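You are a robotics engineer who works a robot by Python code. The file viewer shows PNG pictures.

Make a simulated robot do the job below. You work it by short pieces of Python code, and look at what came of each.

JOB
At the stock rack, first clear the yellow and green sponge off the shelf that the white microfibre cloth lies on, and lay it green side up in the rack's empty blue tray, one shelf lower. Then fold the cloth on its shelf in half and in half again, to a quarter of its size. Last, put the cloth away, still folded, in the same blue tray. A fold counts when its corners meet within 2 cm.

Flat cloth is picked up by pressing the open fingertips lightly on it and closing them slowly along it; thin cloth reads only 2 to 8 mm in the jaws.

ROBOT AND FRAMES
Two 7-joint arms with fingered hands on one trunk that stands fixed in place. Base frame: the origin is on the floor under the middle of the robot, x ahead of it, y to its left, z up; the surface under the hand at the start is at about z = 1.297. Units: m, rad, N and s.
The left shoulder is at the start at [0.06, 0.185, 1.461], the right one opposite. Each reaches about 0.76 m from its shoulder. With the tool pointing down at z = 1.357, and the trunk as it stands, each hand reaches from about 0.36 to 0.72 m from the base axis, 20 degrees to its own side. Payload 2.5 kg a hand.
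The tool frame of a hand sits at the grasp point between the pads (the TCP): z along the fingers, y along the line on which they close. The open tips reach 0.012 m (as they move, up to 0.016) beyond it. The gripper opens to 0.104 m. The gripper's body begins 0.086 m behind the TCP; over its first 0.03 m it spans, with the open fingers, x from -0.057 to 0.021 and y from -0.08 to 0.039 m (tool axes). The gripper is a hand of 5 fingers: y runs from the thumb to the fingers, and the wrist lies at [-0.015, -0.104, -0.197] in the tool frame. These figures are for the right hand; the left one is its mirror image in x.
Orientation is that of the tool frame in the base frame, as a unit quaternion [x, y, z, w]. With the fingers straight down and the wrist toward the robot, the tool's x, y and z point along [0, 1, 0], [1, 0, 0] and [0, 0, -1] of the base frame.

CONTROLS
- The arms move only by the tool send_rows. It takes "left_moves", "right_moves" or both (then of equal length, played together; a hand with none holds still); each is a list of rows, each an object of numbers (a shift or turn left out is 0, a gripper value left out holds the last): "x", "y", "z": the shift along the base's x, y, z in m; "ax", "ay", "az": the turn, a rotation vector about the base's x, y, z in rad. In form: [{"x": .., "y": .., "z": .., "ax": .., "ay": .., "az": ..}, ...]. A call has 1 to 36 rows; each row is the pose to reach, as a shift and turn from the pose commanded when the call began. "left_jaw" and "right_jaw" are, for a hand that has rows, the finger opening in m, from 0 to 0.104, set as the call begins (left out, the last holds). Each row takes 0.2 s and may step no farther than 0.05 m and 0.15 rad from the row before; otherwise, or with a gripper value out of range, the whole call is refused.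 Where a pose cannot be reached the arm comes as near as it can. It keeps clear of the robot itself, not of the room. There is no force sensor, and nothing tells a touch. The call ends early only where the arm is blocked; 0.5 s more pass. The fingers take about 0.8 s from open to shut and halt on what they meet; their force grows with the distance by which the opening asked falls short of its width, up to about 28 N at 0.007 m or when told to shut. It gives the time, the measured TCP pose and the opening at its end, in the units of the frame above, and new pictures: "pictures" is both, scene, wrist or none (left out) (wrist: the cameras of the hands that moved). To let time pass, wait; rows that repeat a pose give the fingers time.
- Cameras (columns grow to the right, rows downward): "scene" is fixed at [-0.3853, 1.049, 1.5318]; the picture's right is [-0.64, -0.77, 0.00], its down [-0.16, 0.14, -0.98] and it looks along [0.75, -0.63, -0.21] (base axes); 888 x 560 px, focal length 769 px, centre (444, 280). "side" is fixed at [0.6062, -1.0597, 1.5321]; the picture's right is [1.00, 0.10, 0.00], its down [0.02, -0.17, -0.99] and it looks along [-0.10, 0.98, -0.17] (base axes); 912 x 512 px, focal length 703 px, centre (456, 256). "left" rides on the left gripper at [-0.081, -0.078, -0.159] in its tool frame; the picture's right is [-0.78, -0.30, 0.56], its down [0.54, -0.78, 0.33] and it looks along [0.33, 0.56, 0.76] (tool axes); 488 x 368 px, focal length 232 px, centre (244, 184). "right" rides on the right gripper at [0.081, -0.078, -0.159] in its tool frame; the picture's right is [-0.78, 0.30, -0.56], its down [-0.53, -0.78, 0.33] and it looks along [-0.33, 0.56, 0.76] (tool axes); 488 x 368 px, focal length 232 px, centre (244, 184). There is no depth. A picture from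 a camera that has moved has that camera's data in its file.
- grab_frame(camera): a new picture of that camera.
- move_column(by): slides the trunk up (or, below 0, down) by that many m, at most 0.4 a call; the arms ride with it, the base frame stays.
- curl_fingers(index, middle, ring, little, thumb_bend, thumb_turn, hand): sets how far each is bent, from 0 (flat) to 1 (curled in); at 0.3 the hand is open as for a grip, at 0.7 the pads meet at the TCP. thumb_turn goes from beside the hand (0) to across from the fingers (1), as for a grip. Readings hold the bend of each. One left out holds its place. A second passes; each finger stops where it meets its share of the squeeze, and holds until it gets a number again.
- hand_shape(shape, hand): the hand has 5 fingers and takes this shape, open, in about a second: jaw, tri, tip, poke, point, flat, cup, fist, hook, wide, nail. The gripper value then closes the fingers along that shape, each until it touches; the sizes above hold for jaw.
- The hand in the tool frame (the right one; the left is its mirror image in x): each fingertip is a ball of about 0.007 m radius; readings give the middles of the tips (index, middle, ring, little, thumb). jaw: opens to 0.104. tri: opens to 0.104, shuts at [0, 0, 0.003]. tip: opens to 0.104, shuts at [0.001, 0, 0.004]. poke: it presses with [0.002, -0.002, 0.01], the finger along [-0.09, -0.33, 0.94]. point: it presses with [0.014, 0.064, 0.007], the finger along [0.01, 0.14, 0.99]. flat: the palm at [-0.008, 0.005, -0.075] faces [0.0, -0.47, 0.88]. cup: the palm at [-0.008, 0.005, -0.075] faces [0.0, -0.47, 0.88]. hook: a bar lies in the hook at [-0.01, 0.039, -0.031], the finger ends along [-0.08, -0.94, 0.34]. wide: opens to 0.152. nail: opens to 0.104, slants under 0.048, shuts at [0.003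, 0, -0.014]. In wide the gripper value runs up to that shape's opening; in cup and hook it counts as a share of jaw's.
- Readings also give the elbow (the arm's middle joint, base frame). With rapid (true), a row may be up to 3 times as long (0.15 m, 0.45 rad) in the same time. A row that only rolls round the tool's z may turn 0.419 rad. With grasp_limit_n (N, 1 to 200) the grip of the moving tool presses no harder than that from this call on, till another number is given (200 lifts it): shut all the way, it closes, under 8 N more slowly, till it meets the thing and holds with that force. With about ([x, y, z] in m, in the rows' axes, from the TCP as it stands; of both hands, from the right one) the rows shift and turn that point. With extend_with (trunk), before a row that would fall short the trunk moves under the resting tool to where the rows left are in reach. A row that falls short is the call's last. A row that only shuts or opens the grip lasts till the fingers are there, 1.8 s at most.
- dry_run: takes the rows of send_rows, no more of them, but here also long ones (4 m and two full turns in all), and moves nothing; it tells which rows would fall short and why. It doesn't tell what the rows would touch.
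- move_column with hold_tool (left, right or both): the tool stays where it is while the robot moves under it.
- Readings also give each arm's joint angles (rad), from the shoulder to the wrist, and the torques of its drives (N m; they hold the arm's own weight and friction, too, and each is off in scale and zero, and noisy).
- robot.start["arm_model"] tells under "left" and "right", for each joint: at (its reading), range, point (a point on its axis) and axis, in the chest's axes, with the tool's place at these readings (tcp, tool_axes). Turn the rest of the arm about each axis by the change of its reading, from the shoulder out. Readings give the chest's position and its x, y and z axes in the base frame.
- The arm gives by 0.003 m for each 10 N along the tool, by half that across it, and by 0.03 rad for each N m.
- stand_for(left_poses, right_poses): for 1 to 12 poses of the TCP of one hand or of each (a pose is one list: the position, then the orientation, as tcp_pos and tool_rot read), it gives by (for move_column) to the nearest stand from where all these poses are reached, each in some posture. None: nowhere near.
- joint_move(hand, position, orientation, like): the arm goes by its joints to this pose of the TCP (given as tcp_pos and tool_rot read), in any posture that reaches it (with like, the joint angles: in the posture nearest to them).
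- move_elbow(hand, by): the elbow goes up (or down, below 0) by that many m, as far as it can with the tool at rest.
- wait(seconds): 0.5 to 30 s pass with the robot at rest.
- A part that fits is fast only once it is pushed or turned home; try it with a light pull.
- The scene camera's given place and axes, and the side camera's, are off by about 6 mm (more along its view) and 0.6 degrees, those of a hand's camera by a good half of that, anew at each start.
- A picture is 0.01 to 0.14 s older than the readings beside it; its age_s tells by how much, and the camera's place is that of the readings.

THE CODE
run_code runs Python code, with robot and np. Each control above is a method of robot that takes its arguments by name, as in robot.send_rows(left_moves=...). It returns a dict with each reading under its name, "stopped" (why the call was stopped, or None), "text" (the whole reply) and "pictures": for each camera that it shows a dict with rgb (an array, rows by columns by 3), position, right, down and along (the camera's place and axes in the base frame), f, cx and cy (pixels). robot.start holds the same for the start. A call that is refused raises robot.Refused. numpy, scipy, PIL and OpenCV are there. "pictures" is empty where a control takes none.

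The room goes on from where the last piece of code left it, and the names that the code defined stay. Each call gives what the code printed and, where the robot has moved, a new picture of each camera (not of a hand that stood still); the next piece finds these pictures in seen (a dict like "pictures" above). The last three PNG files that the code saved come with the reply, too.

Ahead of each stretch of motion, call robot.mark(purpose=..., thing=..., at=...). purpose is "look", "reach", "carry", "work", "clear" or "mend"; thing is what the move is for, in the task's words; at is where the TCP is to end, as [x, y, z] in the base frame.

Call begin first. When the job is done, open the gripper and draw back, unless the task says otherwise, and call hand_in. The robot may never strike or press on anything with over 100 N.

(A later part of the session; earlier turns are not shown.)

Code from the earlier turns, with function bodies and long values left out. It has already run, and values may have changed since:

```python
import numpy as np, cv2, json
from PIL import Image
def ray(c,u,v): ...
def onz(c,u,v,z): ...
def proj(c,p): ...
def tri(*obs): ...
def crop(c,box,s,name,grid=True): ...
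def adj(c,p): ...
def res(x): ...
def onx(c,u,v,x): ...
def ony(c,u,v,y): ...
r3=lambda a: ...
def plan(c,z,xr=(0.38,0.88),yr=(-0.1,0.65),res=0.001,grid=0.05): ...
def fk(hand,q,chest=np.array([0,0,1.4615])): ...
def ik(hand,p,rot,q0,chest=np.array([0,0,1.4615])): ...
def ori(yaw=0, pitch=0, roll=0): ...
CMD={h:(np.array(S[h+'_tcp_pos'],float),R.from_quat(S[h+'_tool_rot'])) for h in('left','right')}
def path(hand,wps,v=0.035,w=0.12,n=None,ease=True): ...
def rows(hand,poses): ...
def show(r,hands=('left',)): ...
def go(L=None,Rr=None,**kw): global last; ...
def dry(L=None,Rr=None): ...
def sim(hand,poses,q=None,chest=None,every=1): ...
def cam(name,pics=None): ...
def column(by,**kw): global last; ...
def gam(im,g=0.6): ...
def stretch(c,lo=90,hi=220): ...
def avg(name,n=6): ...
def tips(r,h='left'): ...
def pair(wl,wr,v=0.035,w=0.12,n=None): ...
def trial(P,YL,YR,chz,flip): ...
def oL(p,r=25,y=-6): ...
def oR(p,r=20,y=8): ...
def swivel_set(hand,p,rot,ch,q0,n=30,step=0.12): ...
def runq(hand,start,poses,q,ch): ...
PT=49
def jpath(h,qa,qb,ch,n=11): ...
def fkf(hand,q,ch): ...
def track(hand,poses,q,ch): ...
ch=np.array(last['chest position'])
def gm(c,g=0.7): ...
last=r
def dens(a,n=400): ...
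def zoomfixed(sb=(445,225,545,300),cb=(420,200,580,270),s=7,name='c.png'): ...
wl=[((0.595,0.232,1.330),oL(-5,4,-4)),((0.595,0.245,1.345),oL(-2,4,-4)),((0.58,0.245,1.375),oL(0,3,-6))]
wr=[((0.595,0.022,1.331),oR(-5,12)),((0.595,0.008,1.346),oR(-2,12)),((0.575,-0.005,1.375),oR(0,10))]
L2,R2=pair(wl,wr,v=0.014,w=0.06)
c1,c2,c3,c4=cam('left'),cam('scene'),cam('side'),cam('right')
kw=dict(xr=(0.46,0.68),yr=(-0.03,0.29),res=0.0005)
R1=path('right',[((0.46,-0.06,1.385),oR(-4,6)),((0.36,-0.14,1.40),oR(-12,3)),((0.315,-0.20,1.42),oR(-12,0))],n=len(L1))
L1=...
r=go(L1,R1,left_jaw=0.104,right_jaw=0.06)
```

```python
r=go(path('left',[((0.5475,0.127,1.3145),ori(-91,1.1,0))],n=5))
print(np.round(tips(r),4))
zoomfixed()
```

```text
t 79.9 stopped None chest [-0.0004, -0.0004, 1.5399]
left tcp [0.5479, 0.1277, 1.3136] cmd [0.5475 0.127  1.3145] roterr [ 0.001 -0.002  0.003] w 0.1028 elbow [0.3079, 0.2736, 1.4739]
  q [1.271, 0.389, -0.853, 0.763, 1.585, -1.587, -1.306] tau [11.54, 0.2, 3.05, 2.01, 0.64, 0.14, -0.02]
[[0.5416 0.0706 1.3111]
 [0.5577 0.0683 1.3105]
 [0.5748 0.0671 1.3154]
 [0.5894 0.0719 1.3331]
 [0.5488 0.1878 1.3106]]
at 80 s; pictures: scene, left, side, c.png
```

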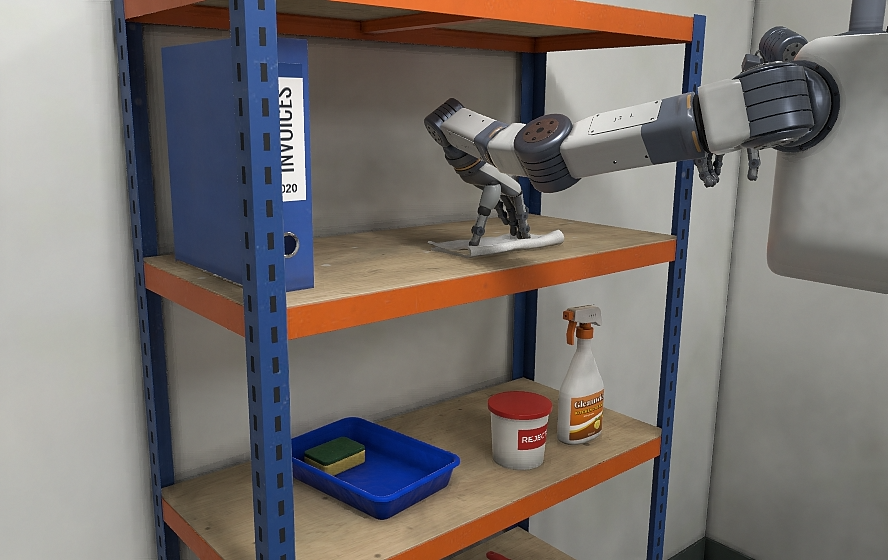

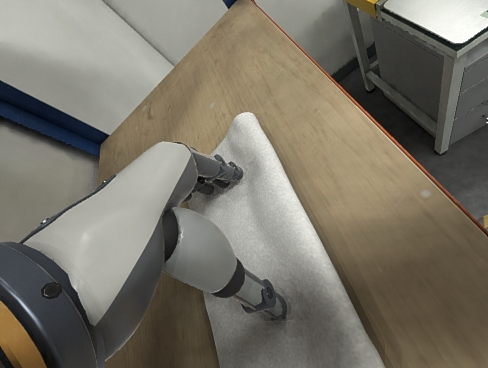

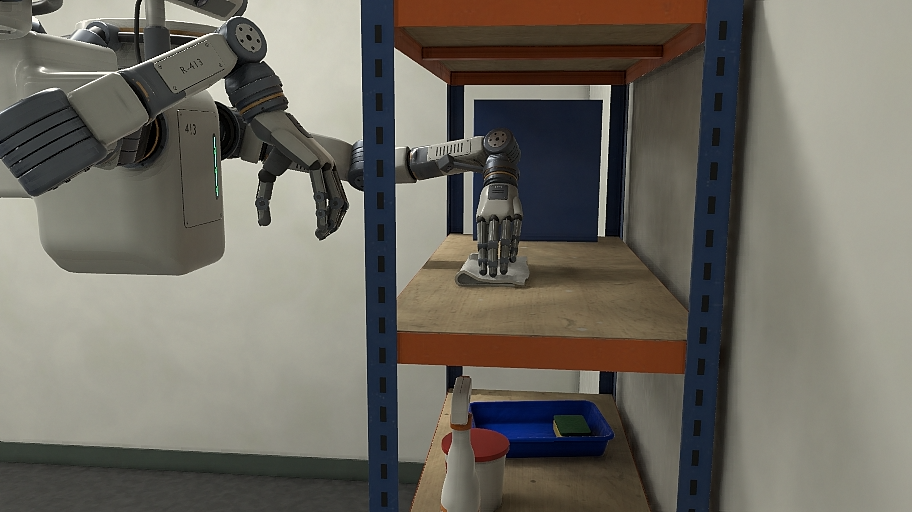

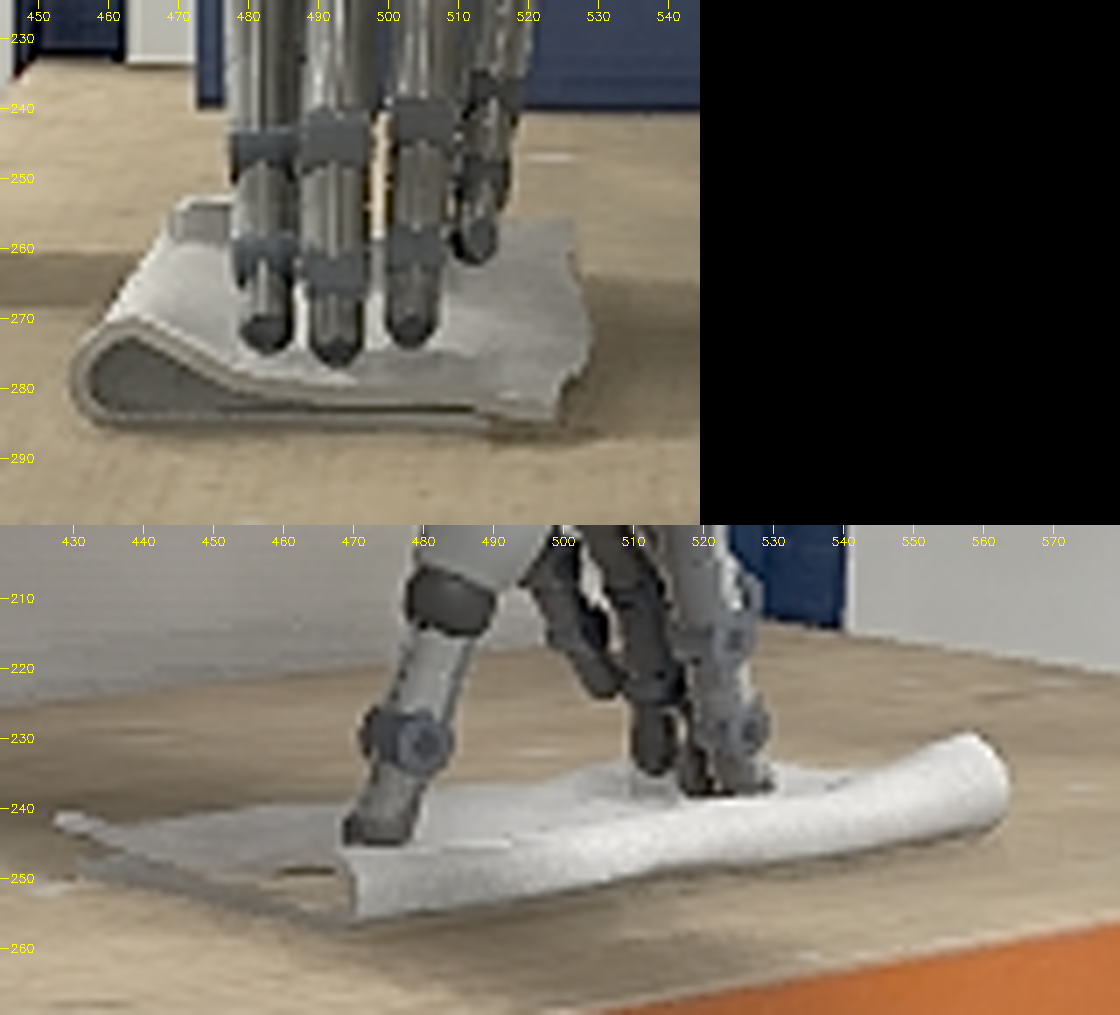

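```python
Lp=[(np.array(p),ori(-91,1.1,0)) for p in [(0.5475,0.127,1.3195),(0.544,0.127,1.3195),(0.538,0.127,1.3195),(0.532,0.127,1.3195),(0.526,0.127,1.3195),(0.523,0.127,1.3195)]]
r=go(Lp)
print(np.round(tips(r),4))
zoomfixed(sb=(435,225,545,300))
```

```text
t 81.4 stopped None chest [-0.0004, -0.0003, 1.5404]
left tcp [0.5226, 0.1268, 1.3193] cmd [0.523  0.127  1.3195] roterr [ 0.003 -0.002  0.003] w 0.1028 elbow [0.2909, 0.3025, 1.4651]
  q [1.203, 0.504, -0.869, 1.023, 1.635, -1.566, -1.176] tau [11.3, 0.92, 3.95, 1.8, 0.74, 0.18, 0.01]
[[0.5163 0.0697 1.3167]
 [0.5324 0.0674 1.3161]
 [0.5495 0.0662 1.321 ]
 [0.5641 0.0709 1.3387]
 [0.5235 0.187  1.3164]]
at 81 s; pictures: scene, left, side, c.png
```

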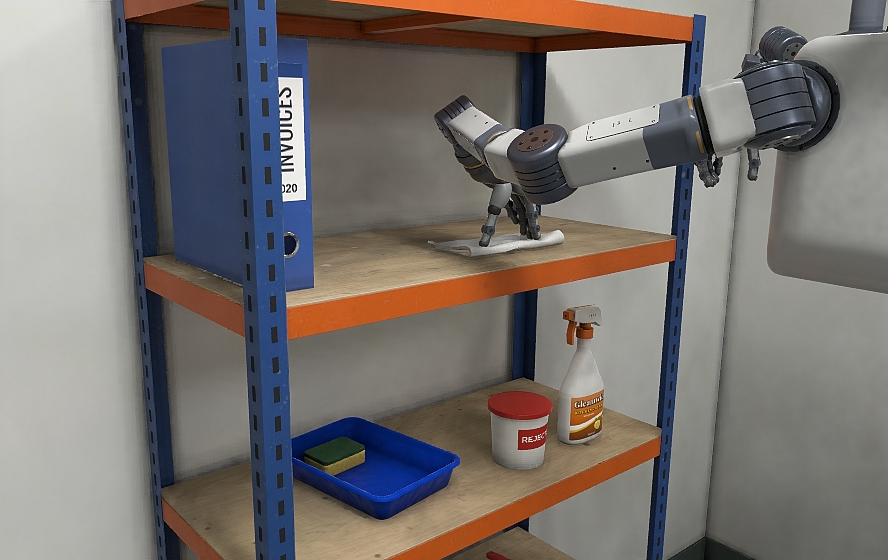

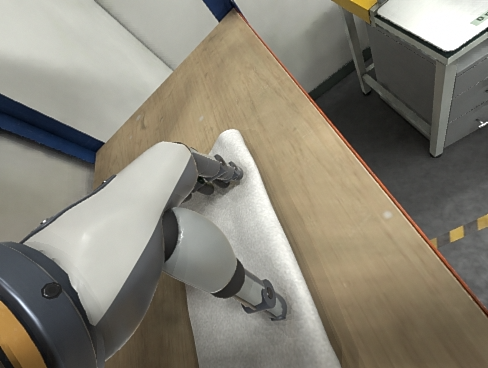

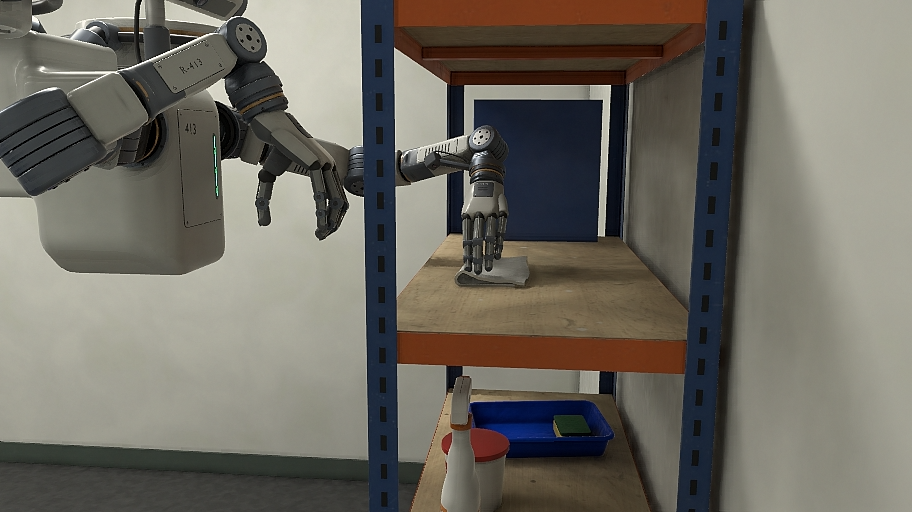

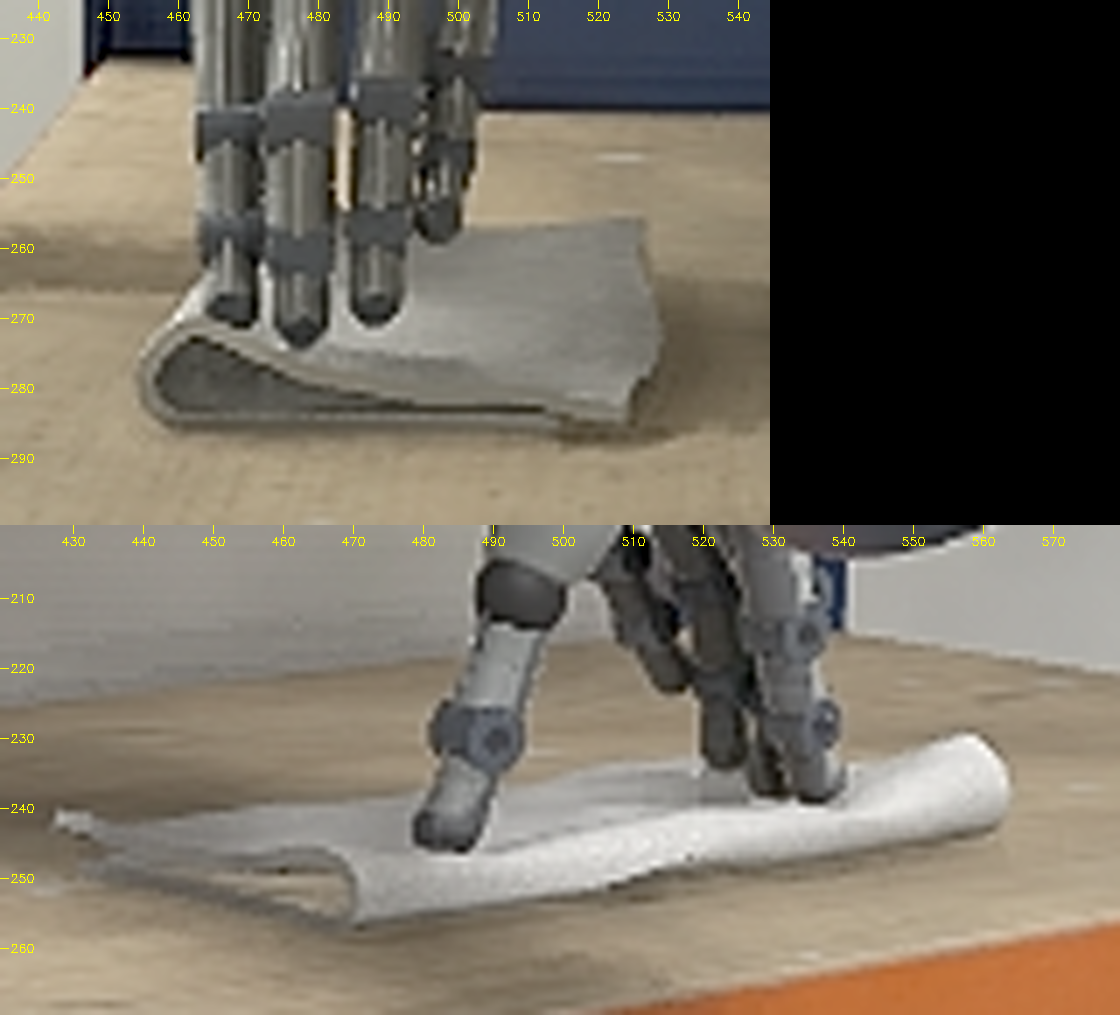

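```python
P13=dict(seen)
ch=np.array(last['chest position'])
sav=dict(CMD)
for ye in(0.13,0.16,0.19):
    CMD.update(sav)
    L0=path('left',[((0.54,0.127,1.326),ori(-91,1.1,0)),((0.552,0.127,1.313),ori(-91,1.1,0))],n=4)
    CMD['left']=L0[-1]
    L1=path('left',[((0.552,0.135,1.313),ori(-45,1.1)),((0.545,0.145,1.313),ori(0,1.1)),((0.51,ye,1.313),ori(50,1.1)),((0.46,ye,1.313),ori(89,1.1))],v=0.02,w=0.11)
    Q,E,err=track('left',L0+L1,last['left_joint angles'],ch)
    print(ye,len(L1));print(np.c_[np.round(Q,2),r3(E),r3(err)][3::4]);print(np.round(Q[-1],2),r3(E[-1]),err.max())
CMD.update(sav)
```

```text
0.13 31
[[ 1.300e+00  3.700e-01 -8.900e-01  6.800e-01  1.610e+00 -1.580e+00
  -1.350e+00  3.110e-01  2.670e-01  1.483e+00  0.000e+00]
 [ 1.170e+00  5.400e-01 -8.700e-01  1.080e+00  1.540e+00 -1.370e+00
  -8.700e-01  2.850e-01  3.100e-01  1.459e+00  0.000e+00]
 [ 1.090e+00  6.700e-01 -9.000e-01  1.400e+00  1.300e+00 -1.190e+00
  -2.700e-01  2.620e-01  3.390e-01  1.449e+00  0.000e+00]
 [ 1.060e+00  7.100e-01 -9.300e-01  1.610e+00  9.600e-01 -1.220e+00
   3.500e-01  2.530e-01  3.480e-01  1.444e+00  0.000e+00]
 [ 1.050e+00  6.500e-01 -9.600e-01  1.710e+00  6.600e-01 -1.450e+00
   8.700e-01  2.600e-01  3.350e-01  1.438e+00  0.000e+00]
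 [ 1.060e+00  5.000e-01 -1.000e+00  1.710e+00  4.700e-01 -1.780e+00
   1.290e+00  2.790e-01  3.000e-01  1.430e+00  0.000e+00]
 [ 1.180e+00  4.000e-01 -1.160e+00  1.620e+00  5.400e-01 -2.010e+00
   1.760e+00  2.990e-01  2.720e-01  1.449e+00  1.000e-02]
 [ 1.540e+00  3.500e-01 -1.650e+00  1.520e+00  1.130e+00 -2.010e+00
   2.430e+00  3.200e-01  2.590e-01  1.532e+00  1.000e-03]]
[ 1.62  0.31 -1.76  1.48  1.35 -2.01  2.67] [0.322 0.249 1.55 ] 0.010379386067457298
0.16 31
[[ 1.300e+00  3.700e-01 -8.900e-01  6.800e-01  1.610e+00 -1.580e+00
  -1.350e+00  3.110e-01  2.670e-01  1.483e+00  0.000e+00]
 [ 1.170e+00  5.400e-01 -8.700e-01  1.080e+00  1.540e+00 -1.370e+00
  -8.700e-01  2.850e-01  3.100e-01  1.459e+00  0.000e+00]
 [ 1.090e+00  6.700e-01 -9.000e-01  1.400e+00  1.300e+00 -1.190e+00
  -2.700e-01  2.620e-01  3.390e-01  1.449e+00  0.000e+00]
 [ 1.060e+00  7.000e-01 -9.400e-01  1.610e+00  9.600e-01 -1.220e+00
   3.500e-01  2.540e-01  3.470e-01  1.444e+00  0.000e+00]
 [ 1.050e+00  6.500e-01 -9.600e-01  1.710e+00  6.700e-01 -1.450e+00
   8.700e-01  2.600e-01  3.350e-01  1.438e+00  0.000e+00]
 [ 1.050e+00  5.600e-01 -9.800e-01  1.730e+00  4.900e-01 -1.760e+00
   1.270e+00  2.710e-01  3.130e-01  1.431e+00  0.000e+00]
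 [ 1.120e+00  4.700e-01 -1.080e+00  1.670e+00  4.900e-01 -2.010e+00
   1.680e+00  2.870e-01  2.910e-01  1.439e+00  8.000e-03]
 [ 1.520e+00  4.500e-01 -1.620e+00  1.580e+00  1.090e+00 -2.010e+00
   2.380e+00  3.110e-01  2.850e-01  1.528e+00  1.000e-03]]
[ 1.61  0.41 -1.75  1.55  1.31 -2.01  2.63] [0.315 0.275 1.548] 0.009291467001181487
0.19 31
[[ 1.300e+00  3.700e-01 -8.900e-01  6.800e-01  1.610e+00 -1.580e+00
  -1.350e+00  3.110e-01  2.670e-01  1.483e+00  0.000e+00]
 [ 1.170e+00  5.400e-01 -8.700e-01  1.080e+00  1.540e+00 -1.370e+00
  -8.700e-01  2.850e-01  3.100e-01  1.459e+00  0.000e+00]
 [ 1.090e+00  6.700e-01 -9.000e-01  1.400e+00  1.300e+00 -1.190e+00
  -2.700e-01  2.620e-01  3.390e-01  1.449e+00  0.000e+00]
 [ 1.060e+00  7.000e-01 -9.400e-01  1.610e+00  9.600e-01 -1.220e+00
   3.600e-01  2.540e-01  3.470e-01  1.444e+00  0.000e+00]
 [ 1.050e+00  6.500e-01 -9.600e-01  1.710e+00  6.700e-01 -1.450e+00
   8.700e-01  2.600e-01  3.360e-01  1.438e+00  0.000e+00]
 [ 1.040e+00  6.100e-01 -9.700e-01  1.740e+00  5.100e-01 -1.730e+00
   1.250e+00  2.640e-01  3.260e-01  1.433e+00  0.000e+00]
 [ 1.050e+00  5.400e-01 -9.900e-01  1.710e+00  4.400e-01 -2.010e+00
   1.600e+00  2.740e-01  3.090e-01  1.431e+00  3.000e-03]
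 [ 1.490e+00  5.500e-01 -1.580e+00  1.630e+00  1.030e+00 -2.010e+00
   2.320e+00  3.000e-01  3.090e-01  1.521e+00  1.000e-03]]
[ 1.6   0.51 -1.73  1.6   1.26 -2.01  2.58] [0.305 0.3   1.544] 0.0098954777803311
at 81 s; pictures: none, as the robot has not moved
```

```python
sav=dict(CMD)
np.set_printoptions(suppress=True,linewidth=160)
TT=np.array(last['left_fingertips'])
for rl in(0,-8,-14):
    CMD.update(sav)
    L0=path('left',[((0.54,0.127,1.326),ori(-91,1.1,0)),((0.552,0.127,1.313),ori(-91,1.1,0))],n=3)
    CMD['left']=L0[-1]
    L1=path('left',[((0.552,0.135,1.313),ori(-45,1.1)),((0.545,0.145,1.313),ori(0,1.1)),((0.52,0.15,1.313),ori(45,1.3,rl*.5)),((0.46,0.15,1.313),ori(89,1.6,rl))],v=0.02,w=0.11)
    Q,E,err=track('left',L0+L1,last['left_joint angles'],ch)
    print(rl,np.round(Q[-1],2),r3(E[-1]),err.max(),np.round(L1[-1][1].apply(TT)[:,2],4))
    CMD.update(sav)
    r=robot.dry_run(left_moves=rows('left',L0+L1));print(r['text'][:330])
```

```text
0 [ 1.62  0.37 -1.76  1.52  1.32 -2.01  2.65] [0.318 0.265 1.55 ] 0.01027660680581117 [-0.0019 -0.0025  0.0024  0.0199 -0.0036]
every row is in reach
left fingertips at the last pose, as now bent (base frame): [[0.467, 0.207, 1.311], [0.45, 0.209, 1.311], [0.433, 0.21, 1.315], [0.419, 0.205, 1.332], [0.459, 0.09, 1.309]]
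-8 [ 1.59  0.42 -1.73  1.67  1.22 -2.01  2.79] [0.314 0.278 1.543] 0.012061499748227952 [-0.0011 -0.004  -0.0015  0.0139 -0.0036]
every row is in reach
left fingertips at the last pose, as now bent (base frame): [[0.467, 0.207, 1.312], [0.451, 0.209, 1.309], [0.433, 0.21, 1.311], [0.417, 0.205, 1.326], [0.459, 0.09, 1.309]]
-14 [ 1.58  0.45 -1.73  1.76  1.14 -2.01  2.89] [0.311 0.285 1.539] 0.014832879040876828 [-0.0005 -0.005  -0.0043  0.0092 -0.0035]
every row is in reach
left fingertips at the last pose, as now bent (base frame): [[0.468, 0.207, 1.313], [0.451, 0.209, 1.308], [0.434, 0.21, 1.308], [0.416, 0.205, 1.322], [0.46, 0.09, 1.309]]
at 81 s; pictures: scene, side
```

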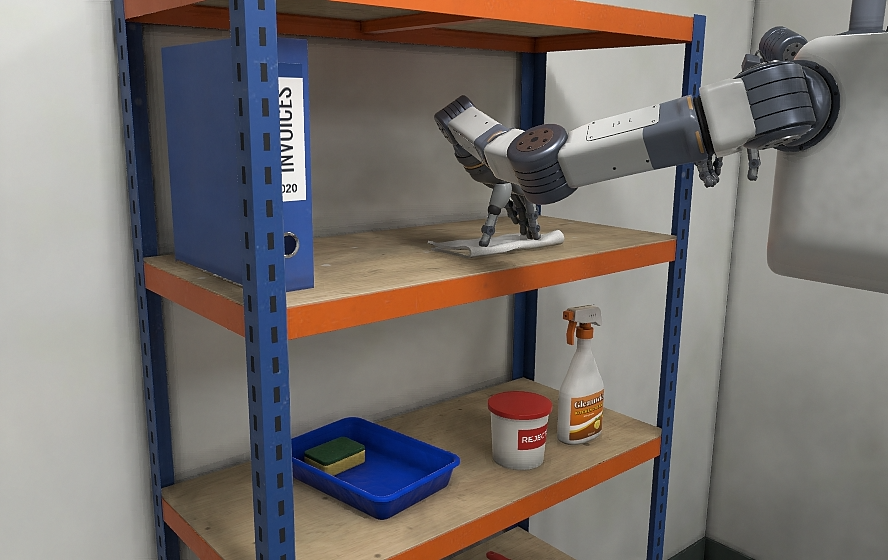

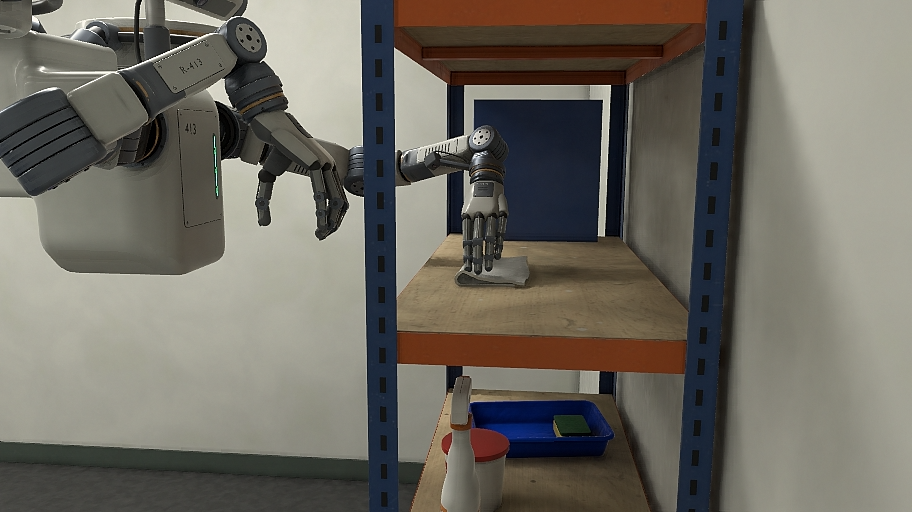

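```python
robot.mark(purpose='mend',thing='half-folded cloth, turned so its open edge is at the lip',at=[0.46,0.145,1.313])
L0=path('left',[((0.54,0.127,1.324),ori(-91,1.1,0)),((0.552,0.127,1.317),ori(-91,1.1,0)),((0.552,0.127,1.3122),ori(-91,1.1,0))],n=5)
sav=dict(CMD);CMD['left']=L0[-1]
L1=path('left',[((0.552,0.135,1.3122),ori(-45,1.1)),((0.548,0.143,1.3122),ori(0,1.1))],v=0.02,w=0.11)
CMD.update(sav)
r=go(L0+L1)
print(np.round(tips(r),4))
```

```text
t 86.1 stopped None chest [-0.0002, -0.0002, 1.5372]
left tcp [0.5484, 0.1441, 1.3119] cmd [0.548  0.143  1.3122] roterr [-0.001  0.001  0.003] w 0.0912 elbow [0.2643, 0.336, 1.4356]
  q [1.056, 0.642, -0.955, 1.686, 0.693, -1.428, 0.813] tau [9.46, 0.99, 3.43, 1.53, -0.5, 0.15, 0.06]
[[0.6076 0.1383 1.3119]
 [0.6076 0.1549 1.3088]
 [0.6085 0.172  1.3137]
 [0.6038 0.1876 1.3305]
 [0.4924 0.1425 1.3095]]
at 86 s; pictures: scene, left, side
```

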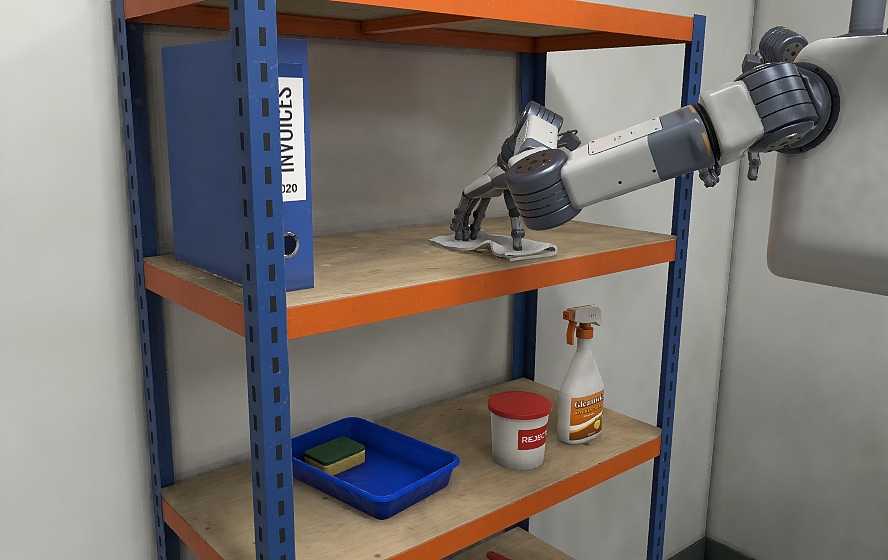

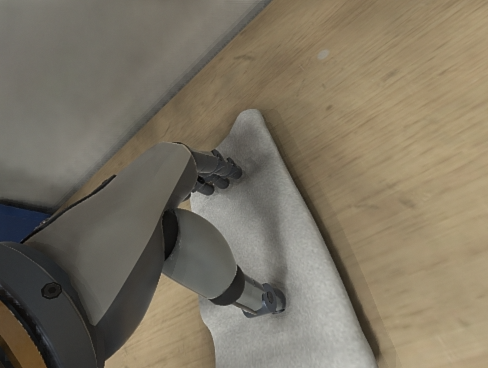

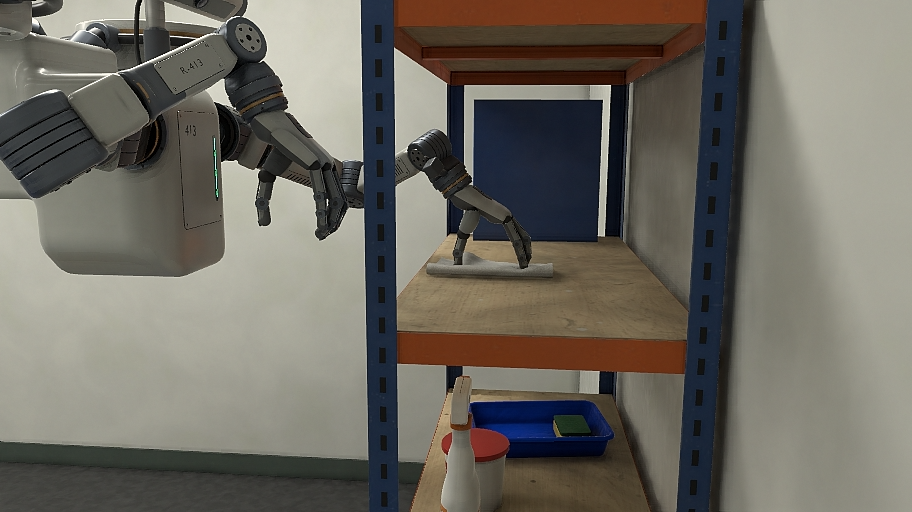

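```python
P14=dict(seen)
zoomfixed(sb=(420,235,565,290),cb=(420,215,570,275),s=8)
kw=dict(xr=(0.40,0.70),yr=(0.03,0.28),res=0.0005)
Image.fromarray(plan(cam('left'),1.307,**kw)).save('a.png')
print(last['left_fingertips'])
```

```text
[[-0.006, 0.0592, 0.0011], [0.0106, 0.0592, 0.0042], [0.0277, 0.0602, -0.0007], [0.0433, 0.0559, -0.0176], [-0.0014, -0.056, 0.0014]]
at 91 s; pictures: c.png, a.png
```

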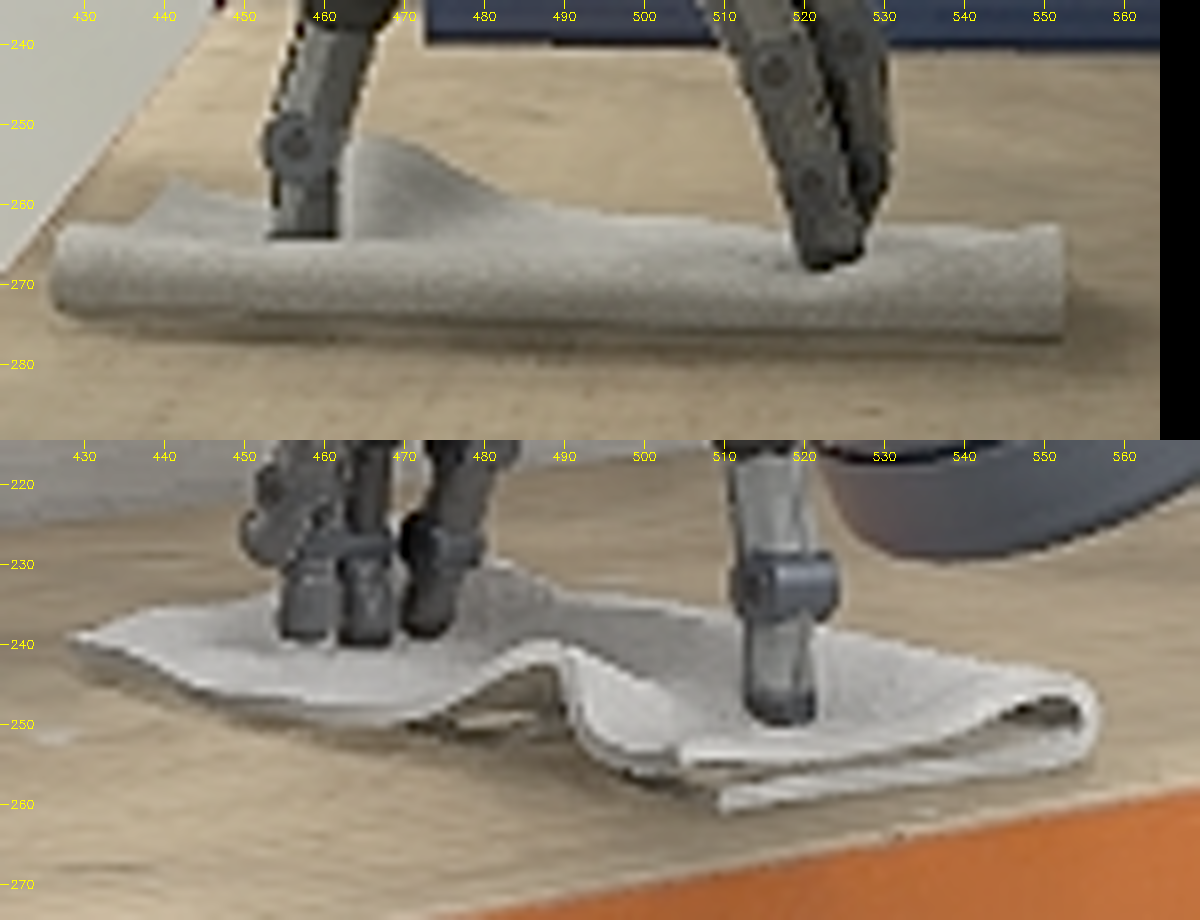

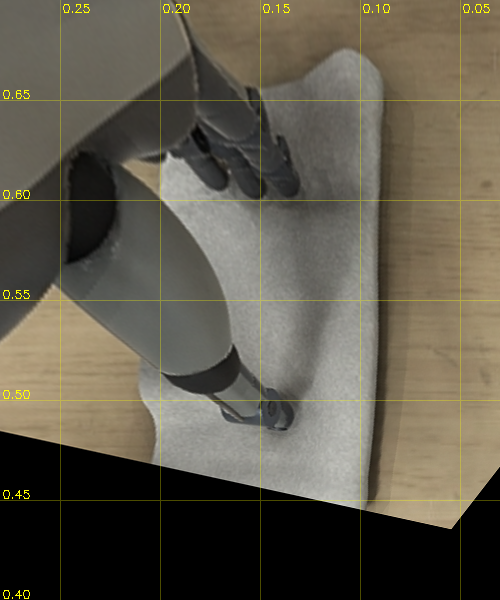

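```python
L1=path('left',[((0.525,0.148,1.3128),ori(45,1.1)),((0.464,0.15,1.3128),ori(91,1.1))],v=0.02,w=0.10)
r=dry(L1)
if 'would fall short' not in r['text']:
    r=go(L1)
    print(np.round(tips(r),4),r['left_fingertips'])
    zoomfixed(sb=(390,235,535,300),cb=(460,215,620,290),s=7)
```

```text
every row is in reach
left fingertips at the last pose, as now bent (base frame): [[0.469, 0.209, 1.312], [0.452, 0.209, 1.31], [0.435, 0.209, 1.314], [0.42, 0.205, 1.332], [0.466, 0.094, 1.311]]
t 97.1 stopped None chest [-0.0002, 0.0003, 1.5354]
left tcp [0.4633, 0.1491, 1.313] cmd [0.464  0.15   1.3128] roterr [ 0.001 -0.004 -0.003] w 0.0912 elbow [0.3164, 0.2636, 1.55]
  q [1.637, 0.365, -1.759, 1.492, 1.347, -2.011, 2.662] tau [10.12, -0.48, 3.47, -0.71, -0.24, -0.57, -0.05]
[[0.4685 0.2084 1.3131]
 [0.4519 0.2082 1.3099]
 [0.4348 0.2089 1.3148]
 [0.4192 0.204  1.3315]
 [0.4648 0.093  1.3107]] [[-0.006, 0.0592, 0.0011], [0.0106, 0.0592, 0.0042], [0.0277, 0.0602, -0.0007], [0.0433, 0.0559, -0.0176], [-0.0007, -0.0562, 0.0012]]
at 100 s; pictures: scene, left, side, c.png
```

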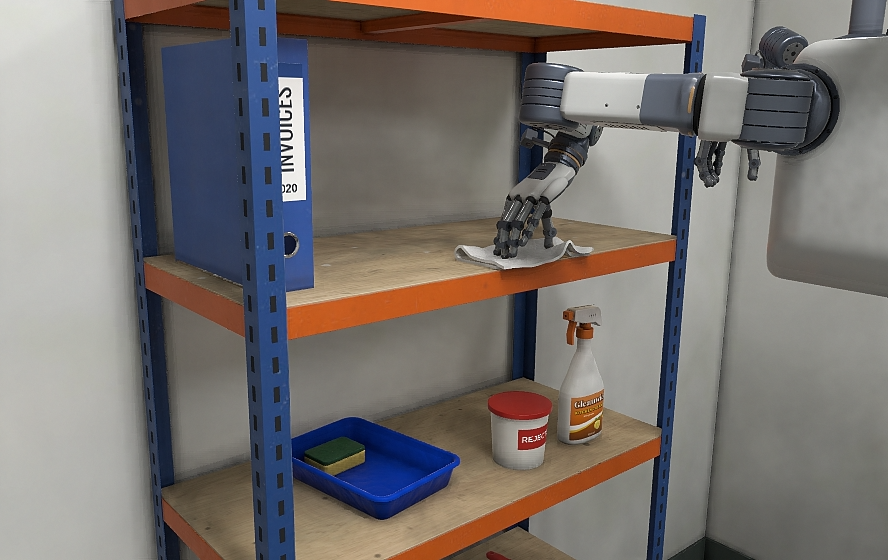

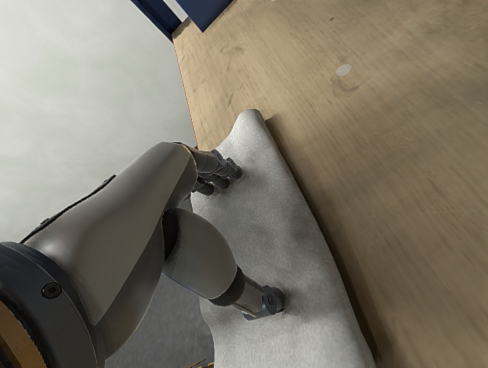

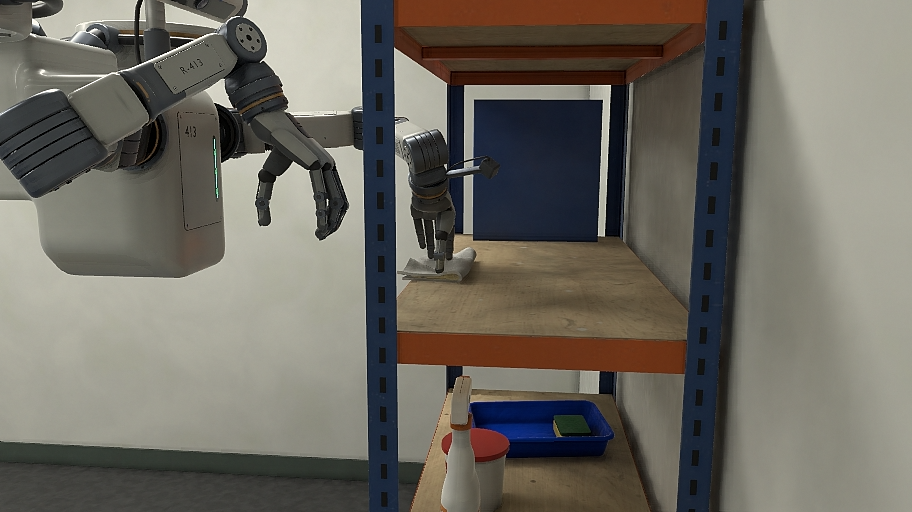

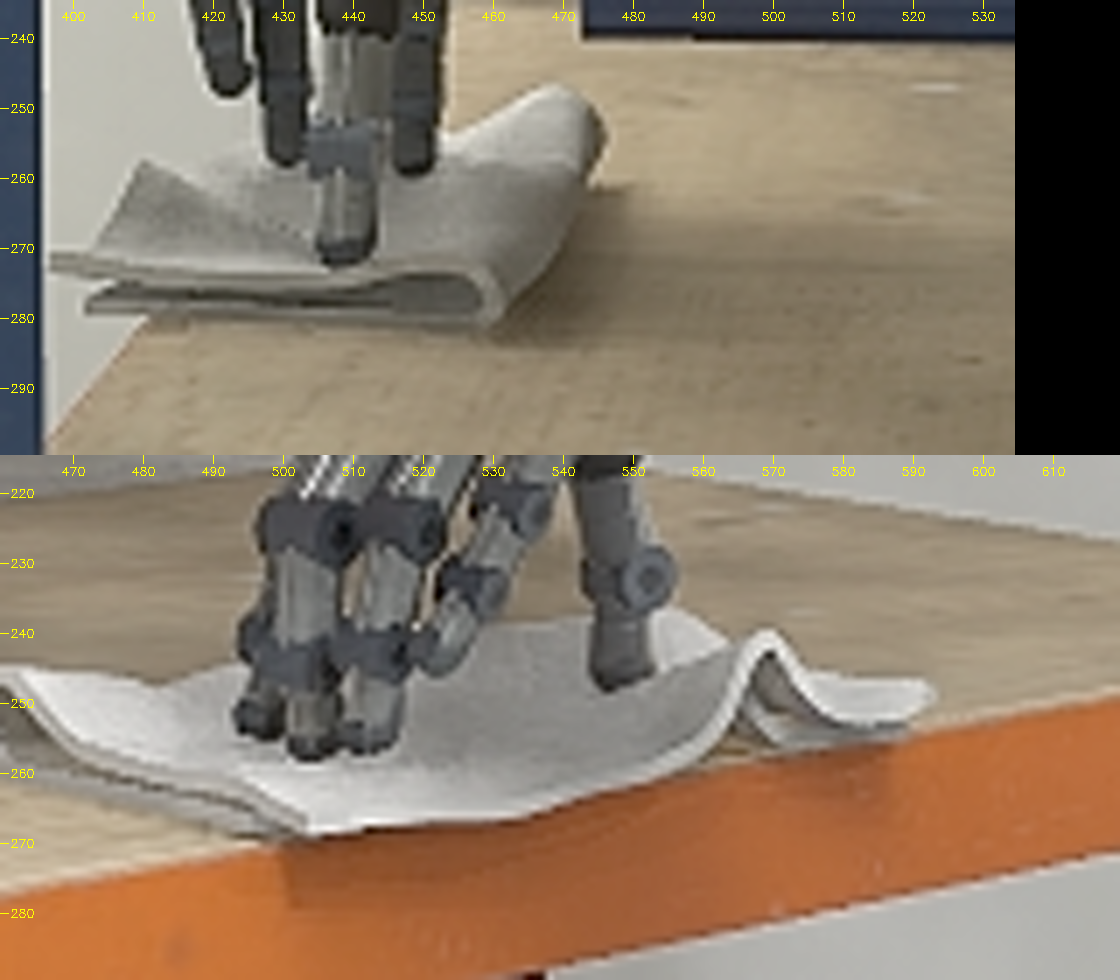

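```python
P15=dict(seen)
c1,c2,c3=cam('left'),cam('scene'),cam('side')
print('right top',tri((c2,592.5,247.5),(c3,396.3,271)),'right bottom',tri((c2,588.5,253),(c3,401.8,278)))
for zz in(1.301,1.303,1.305): print(zz,'left top',r3(onz(c2,503.5,266.5,zz)),'left bottom',r3(onz(c2,497,267.5,zz-0.002)))
print('shelf edge px',[proj(c2,[0.421,y,1.297]).round(1) for y in(0.28,0.26,0.24,0.2)])
kw=dict(xr=(0.37,0.56),yr=(0.0,0.30),res=0.0004)
Image.fromarray(plan(c1,1.305,**kw)).save('a.png')
```

```text
right top (array([0.4017, 0.0596, 1.3102]), [0.0001, 0.0001]) right bottom (array([0.4113, 0.0573, 1.2993]), [0.0, 0.0])
1.301 left top [0.416 0.249 1.301] left bottom [0.424 0.255 1.299]
1.303 left top [0.409 0.256 1.303] left bottom [0.417 0.262 1.301]
1.305 left top [0.402 0.263 1.305] left bottom [0.41  0.268 1.303]
shelf edge px [array([486.2, 271.4]), array([496. , 269.6]), array([505.5, 267.9]), array([524. , 264.5])]
at 100 s; pictures: a.png
```

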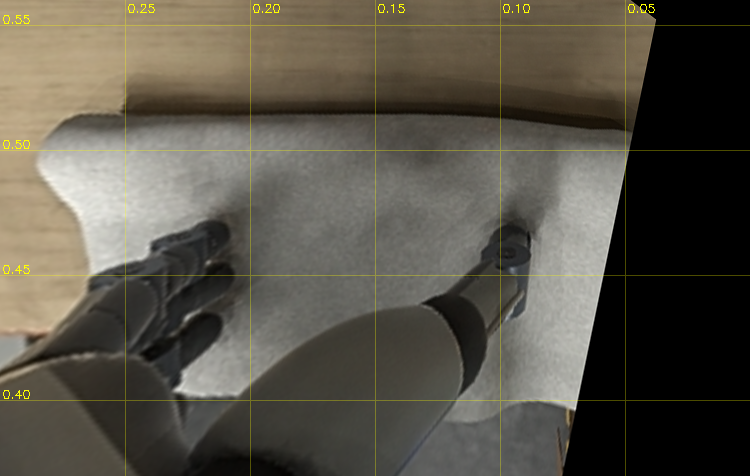

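```python
ch=np.array(last['chest position'])
yl,yr=0.242,0.068
OL,OR=oL(PT,10,-4),oR(PT)
wl=[((0.464,0.15,1.345),ori(88,2)),((0.47,0.19,1.362),ori(45,10)),((0.455,0.225,1.36),oL(30,7,8)),((0.41,yl,1.345),oL(46,10,-4)),((0.39,yl,1.325),OL),((0.388,yl,1.303),OL)]
L1=path('left',wl,v=0.032,w=0.125)
wr=[((0.36,-0.15,1.41),oR(-5,3)),((0.42,-0.04,1.38),oR(18,12)),((0.41,0.04,1.355),oR(42,19)),((0.388,yr-0.004,1.328),OR),((0.386,yr-0.002,1.303),OR)]
R1=path('right',wr,n=len(L1)-4);R1=[CMD['right']]*4+R1
print(len(L1))
def hpts(h,p,r):
    sx=-1 if h=='left' else 1
    return p+r.apply(np.array([[0,0.06,0],[-0.04*sx,0.06,0],[0,-0.06,0],[0,0.03,-0.09],[-0.015*sx,-0.05,-0.13],[-0.015*sx,-0.104,-0.197],[0.085*sx,-0.083,-0.168]]))
print('min hand gap',min(np.linalg.norm(hpts('left',*a)[:,None]-hpts('right',*b)[None],axis=-1).min() for a,b in zip(L1,R1)))
for h,Pp in(('left',L1),('right',R1)):
    Q,E,err=track(h,Pp,last[h+'_joint angles'],ch);print(np.c_[np.round(Q,2),r3(E),r3(err)][::3],Q[-1].round(2))
    print('thumb',[r3(p+r.apply([0,-0.0375,0.003]))[[0,2]].tolist() for p,r in Pp[-9:]])
r=dry(L1,R1)
```

```text
20
min hand gap 0.1327519912769003
[[ 1.7    0.36  -1.79   1.5    1.39  -2.01   2.64   0.318  0.263  1.564  0.   ]
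 [ 1.81   0.44  -1.84   1.71   1.3   -1.95   2.44   0.307  0.283  1.589  0.   ]
 [ 1.88   0.61  -1.92   1.96   1.1   -1.8    2.19   0.283  0.325  1.599  0.   ]
 [ 1.93   0.85  -2.03   2.23   0.77  -1.6    2.04   0.243  0.376  1.594  0.   ]
 [ 1.94   1.19  -2.19   2.42   0.31  -1.28   1.86   0.172  0.43   1.566  0.   ]
 [ 1.85   1.63  -2.33   2.45  -0.33  -0.76   1.86   0.063  0.456  1.522  0.   ]
 [ 1.67   1.73  -2.57   2.34  -1.31  -0.79   2.48   0.03   0.454  1.515  0.   ]] [ 1.61  1.66 -2.57  2.31 -1.33 -0.88  2.51]
thumb [[0.433, 1.344], [0.429, 1.342], [0.426, 1.34], [0.421, 1.336], [0.409, 1.33], [0.393, 1.321], [0.373, 1.304], [0.366, 1.284], [0.366, 1.273]]
[[ 1.29   1.25  -0.76   2.42   1.56  -1.76   0.96   0.157 -0.437  1.523  0.   ]
 [ 1.29   1.25  -0.76   2.42   1.56  -1.76   0.96   0.157 -0.437  1.523  0.   ]
 [ 1.27   1.07  -0.84   2.39   1.33  -1.71   1.07   0.201 -0.414  1.506  0.   ]
 [ 1.17   0.89  -0.98   2.41   0.88  -1.54   1.21   0.233 -0.384  1.474  0.   ]
 [ 1.01   0.74  -1.15   2.45   0.32  -1.44   1.37   0.243 -0.353  1.429  0.   ]
 [ 0.81   0.62  -1.36   2.41  -0.31  -1.32   1.48   0.23  -0.326  1.38   0.   ]
 [ 0.62   0.53  -1.55   2.24  -0.85  -1.23   1.65   0.201 -0.304  1.337  0.   ]] [ 0.6   0.53 -1.56  2.21 -0.89 -1.21  1.68]
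thumb [[0.386, 1.365], [0.386, 1.357], [0.387, 1.35], [0.386, 1.343], [0.385, 1.334], [0.38, 1.322], [0.366, 1.301], [0.364, 1.283], [0.364, 1.273]]
every row is in reach
left fingertips at the last pose, as now bent (base frame): [[0.427, 0.233, 1.347], [0.432, 0.249, 1.344], [0.433, 0.266, 1.345], [0.42, 0.285, 1.352], [0.353, 0.243, 1.261]]
right fingertips at the last pose, as now bent (base frame): [[0.41, 0.076, 1.33], [0.417, 0.061, 1.326], [0.422, 0.044, 1.325], [0.42, 0.027, 1.331], [0.364, 0.064, 1.273]]
at 103 s; pictures: scene, side
```

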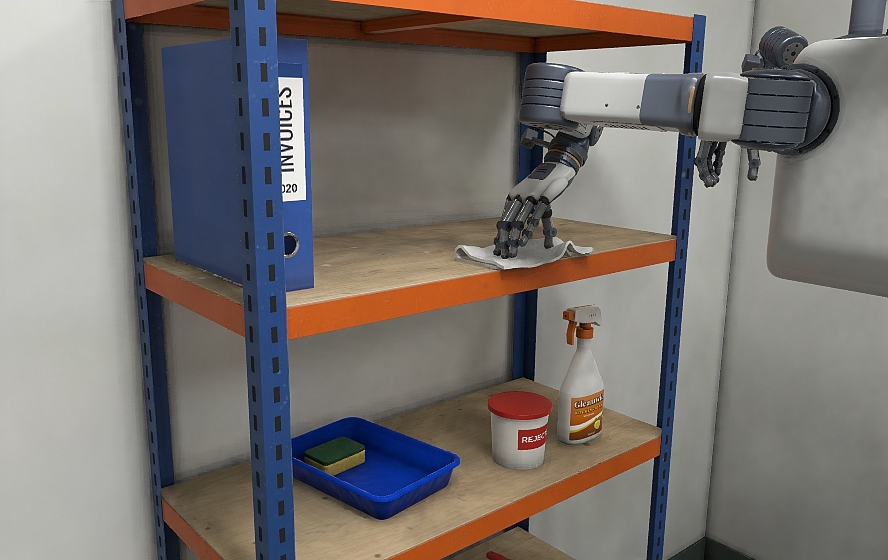

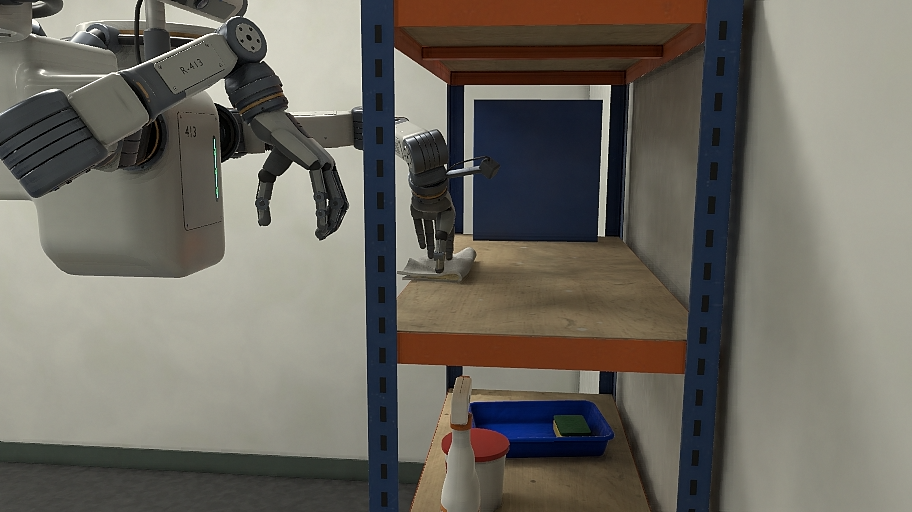

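```python
robot.mark(purpose='mend',thing='top corners of the half-folded cloth',at=[0.43,yl,1.33])
wl=[((0.464,0.15,1.35),ori(88,2)),((0.47,0.19,1.372),ori(45,10)),((0.455,0.225,1.374),oL(30,7,8)),((0.41,yl,1.36),oL(46,10,-4)),((0.392,yl,1.335),OL),((0.39,yl,1.31),OL)]
L1=path('left',wl,v=0.032,w=0.125)
R1=path('right',wr,n=len(L1)-4);R1=[CMD['right']]*4+R1
r=dry(L1,R1)
if 'would fall short' not in r['text']:
    r=go(L1,R1)
    zoomfixed(sb=(390,235,535,300),cb=(450,215,610,290),s=7)
```

```text
every row is in reach
left fingertips at the last pose, as now bent (base frame): [[0.429, 0.233, 1.354], [0.433, 0.249, 1.351], [0.435, 0.266, 1.352], [0.422, 0.285, 1.359], [0.355, 0.243, 1.268]]
right fingertips at the last pose, as now bent (base frame): [[0.41, 0.076, 1.33], [0.417, 0.061, 1.326], [0.422, 0.044, 1.325], [0.42, 0.027, 1.331], [0.364, 0.064, 1.273]]
t 108.4 stopped None chest [0.0001, -0.0008, 1.5399]
left tcp [0.3892, 0.2421, 1.3094] cmd [0.39  0.242 1.31 ] roterr [-0.004  0.     0.003] w 0.0992 elbow [0.0497, 0.4551, 1.5244]
  q [1.482, 1.651, -2.438, 2.316, -1.307, -0.887, 2.508] tau [2.66, 0.23, 3.1, 2.24, -0.61, -0.96, -0.04]
right tcp [0.3839, 0.0662, 1.3032] cmd [0.386 0.066 1.303] roterr [0.    0.001 0.002] w 0.0586 elbow [0.1945, -0.3064, 1.3367]
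  q [0.578, 0.529, -1.553, 2.19, -0.908, -1.196, 1.691] tau [6.0, -1.47, 2.43, 2.71, -1.2, 0.11, -0.04]
at 108 s; pictures: scene, right, left, side, c.png
```

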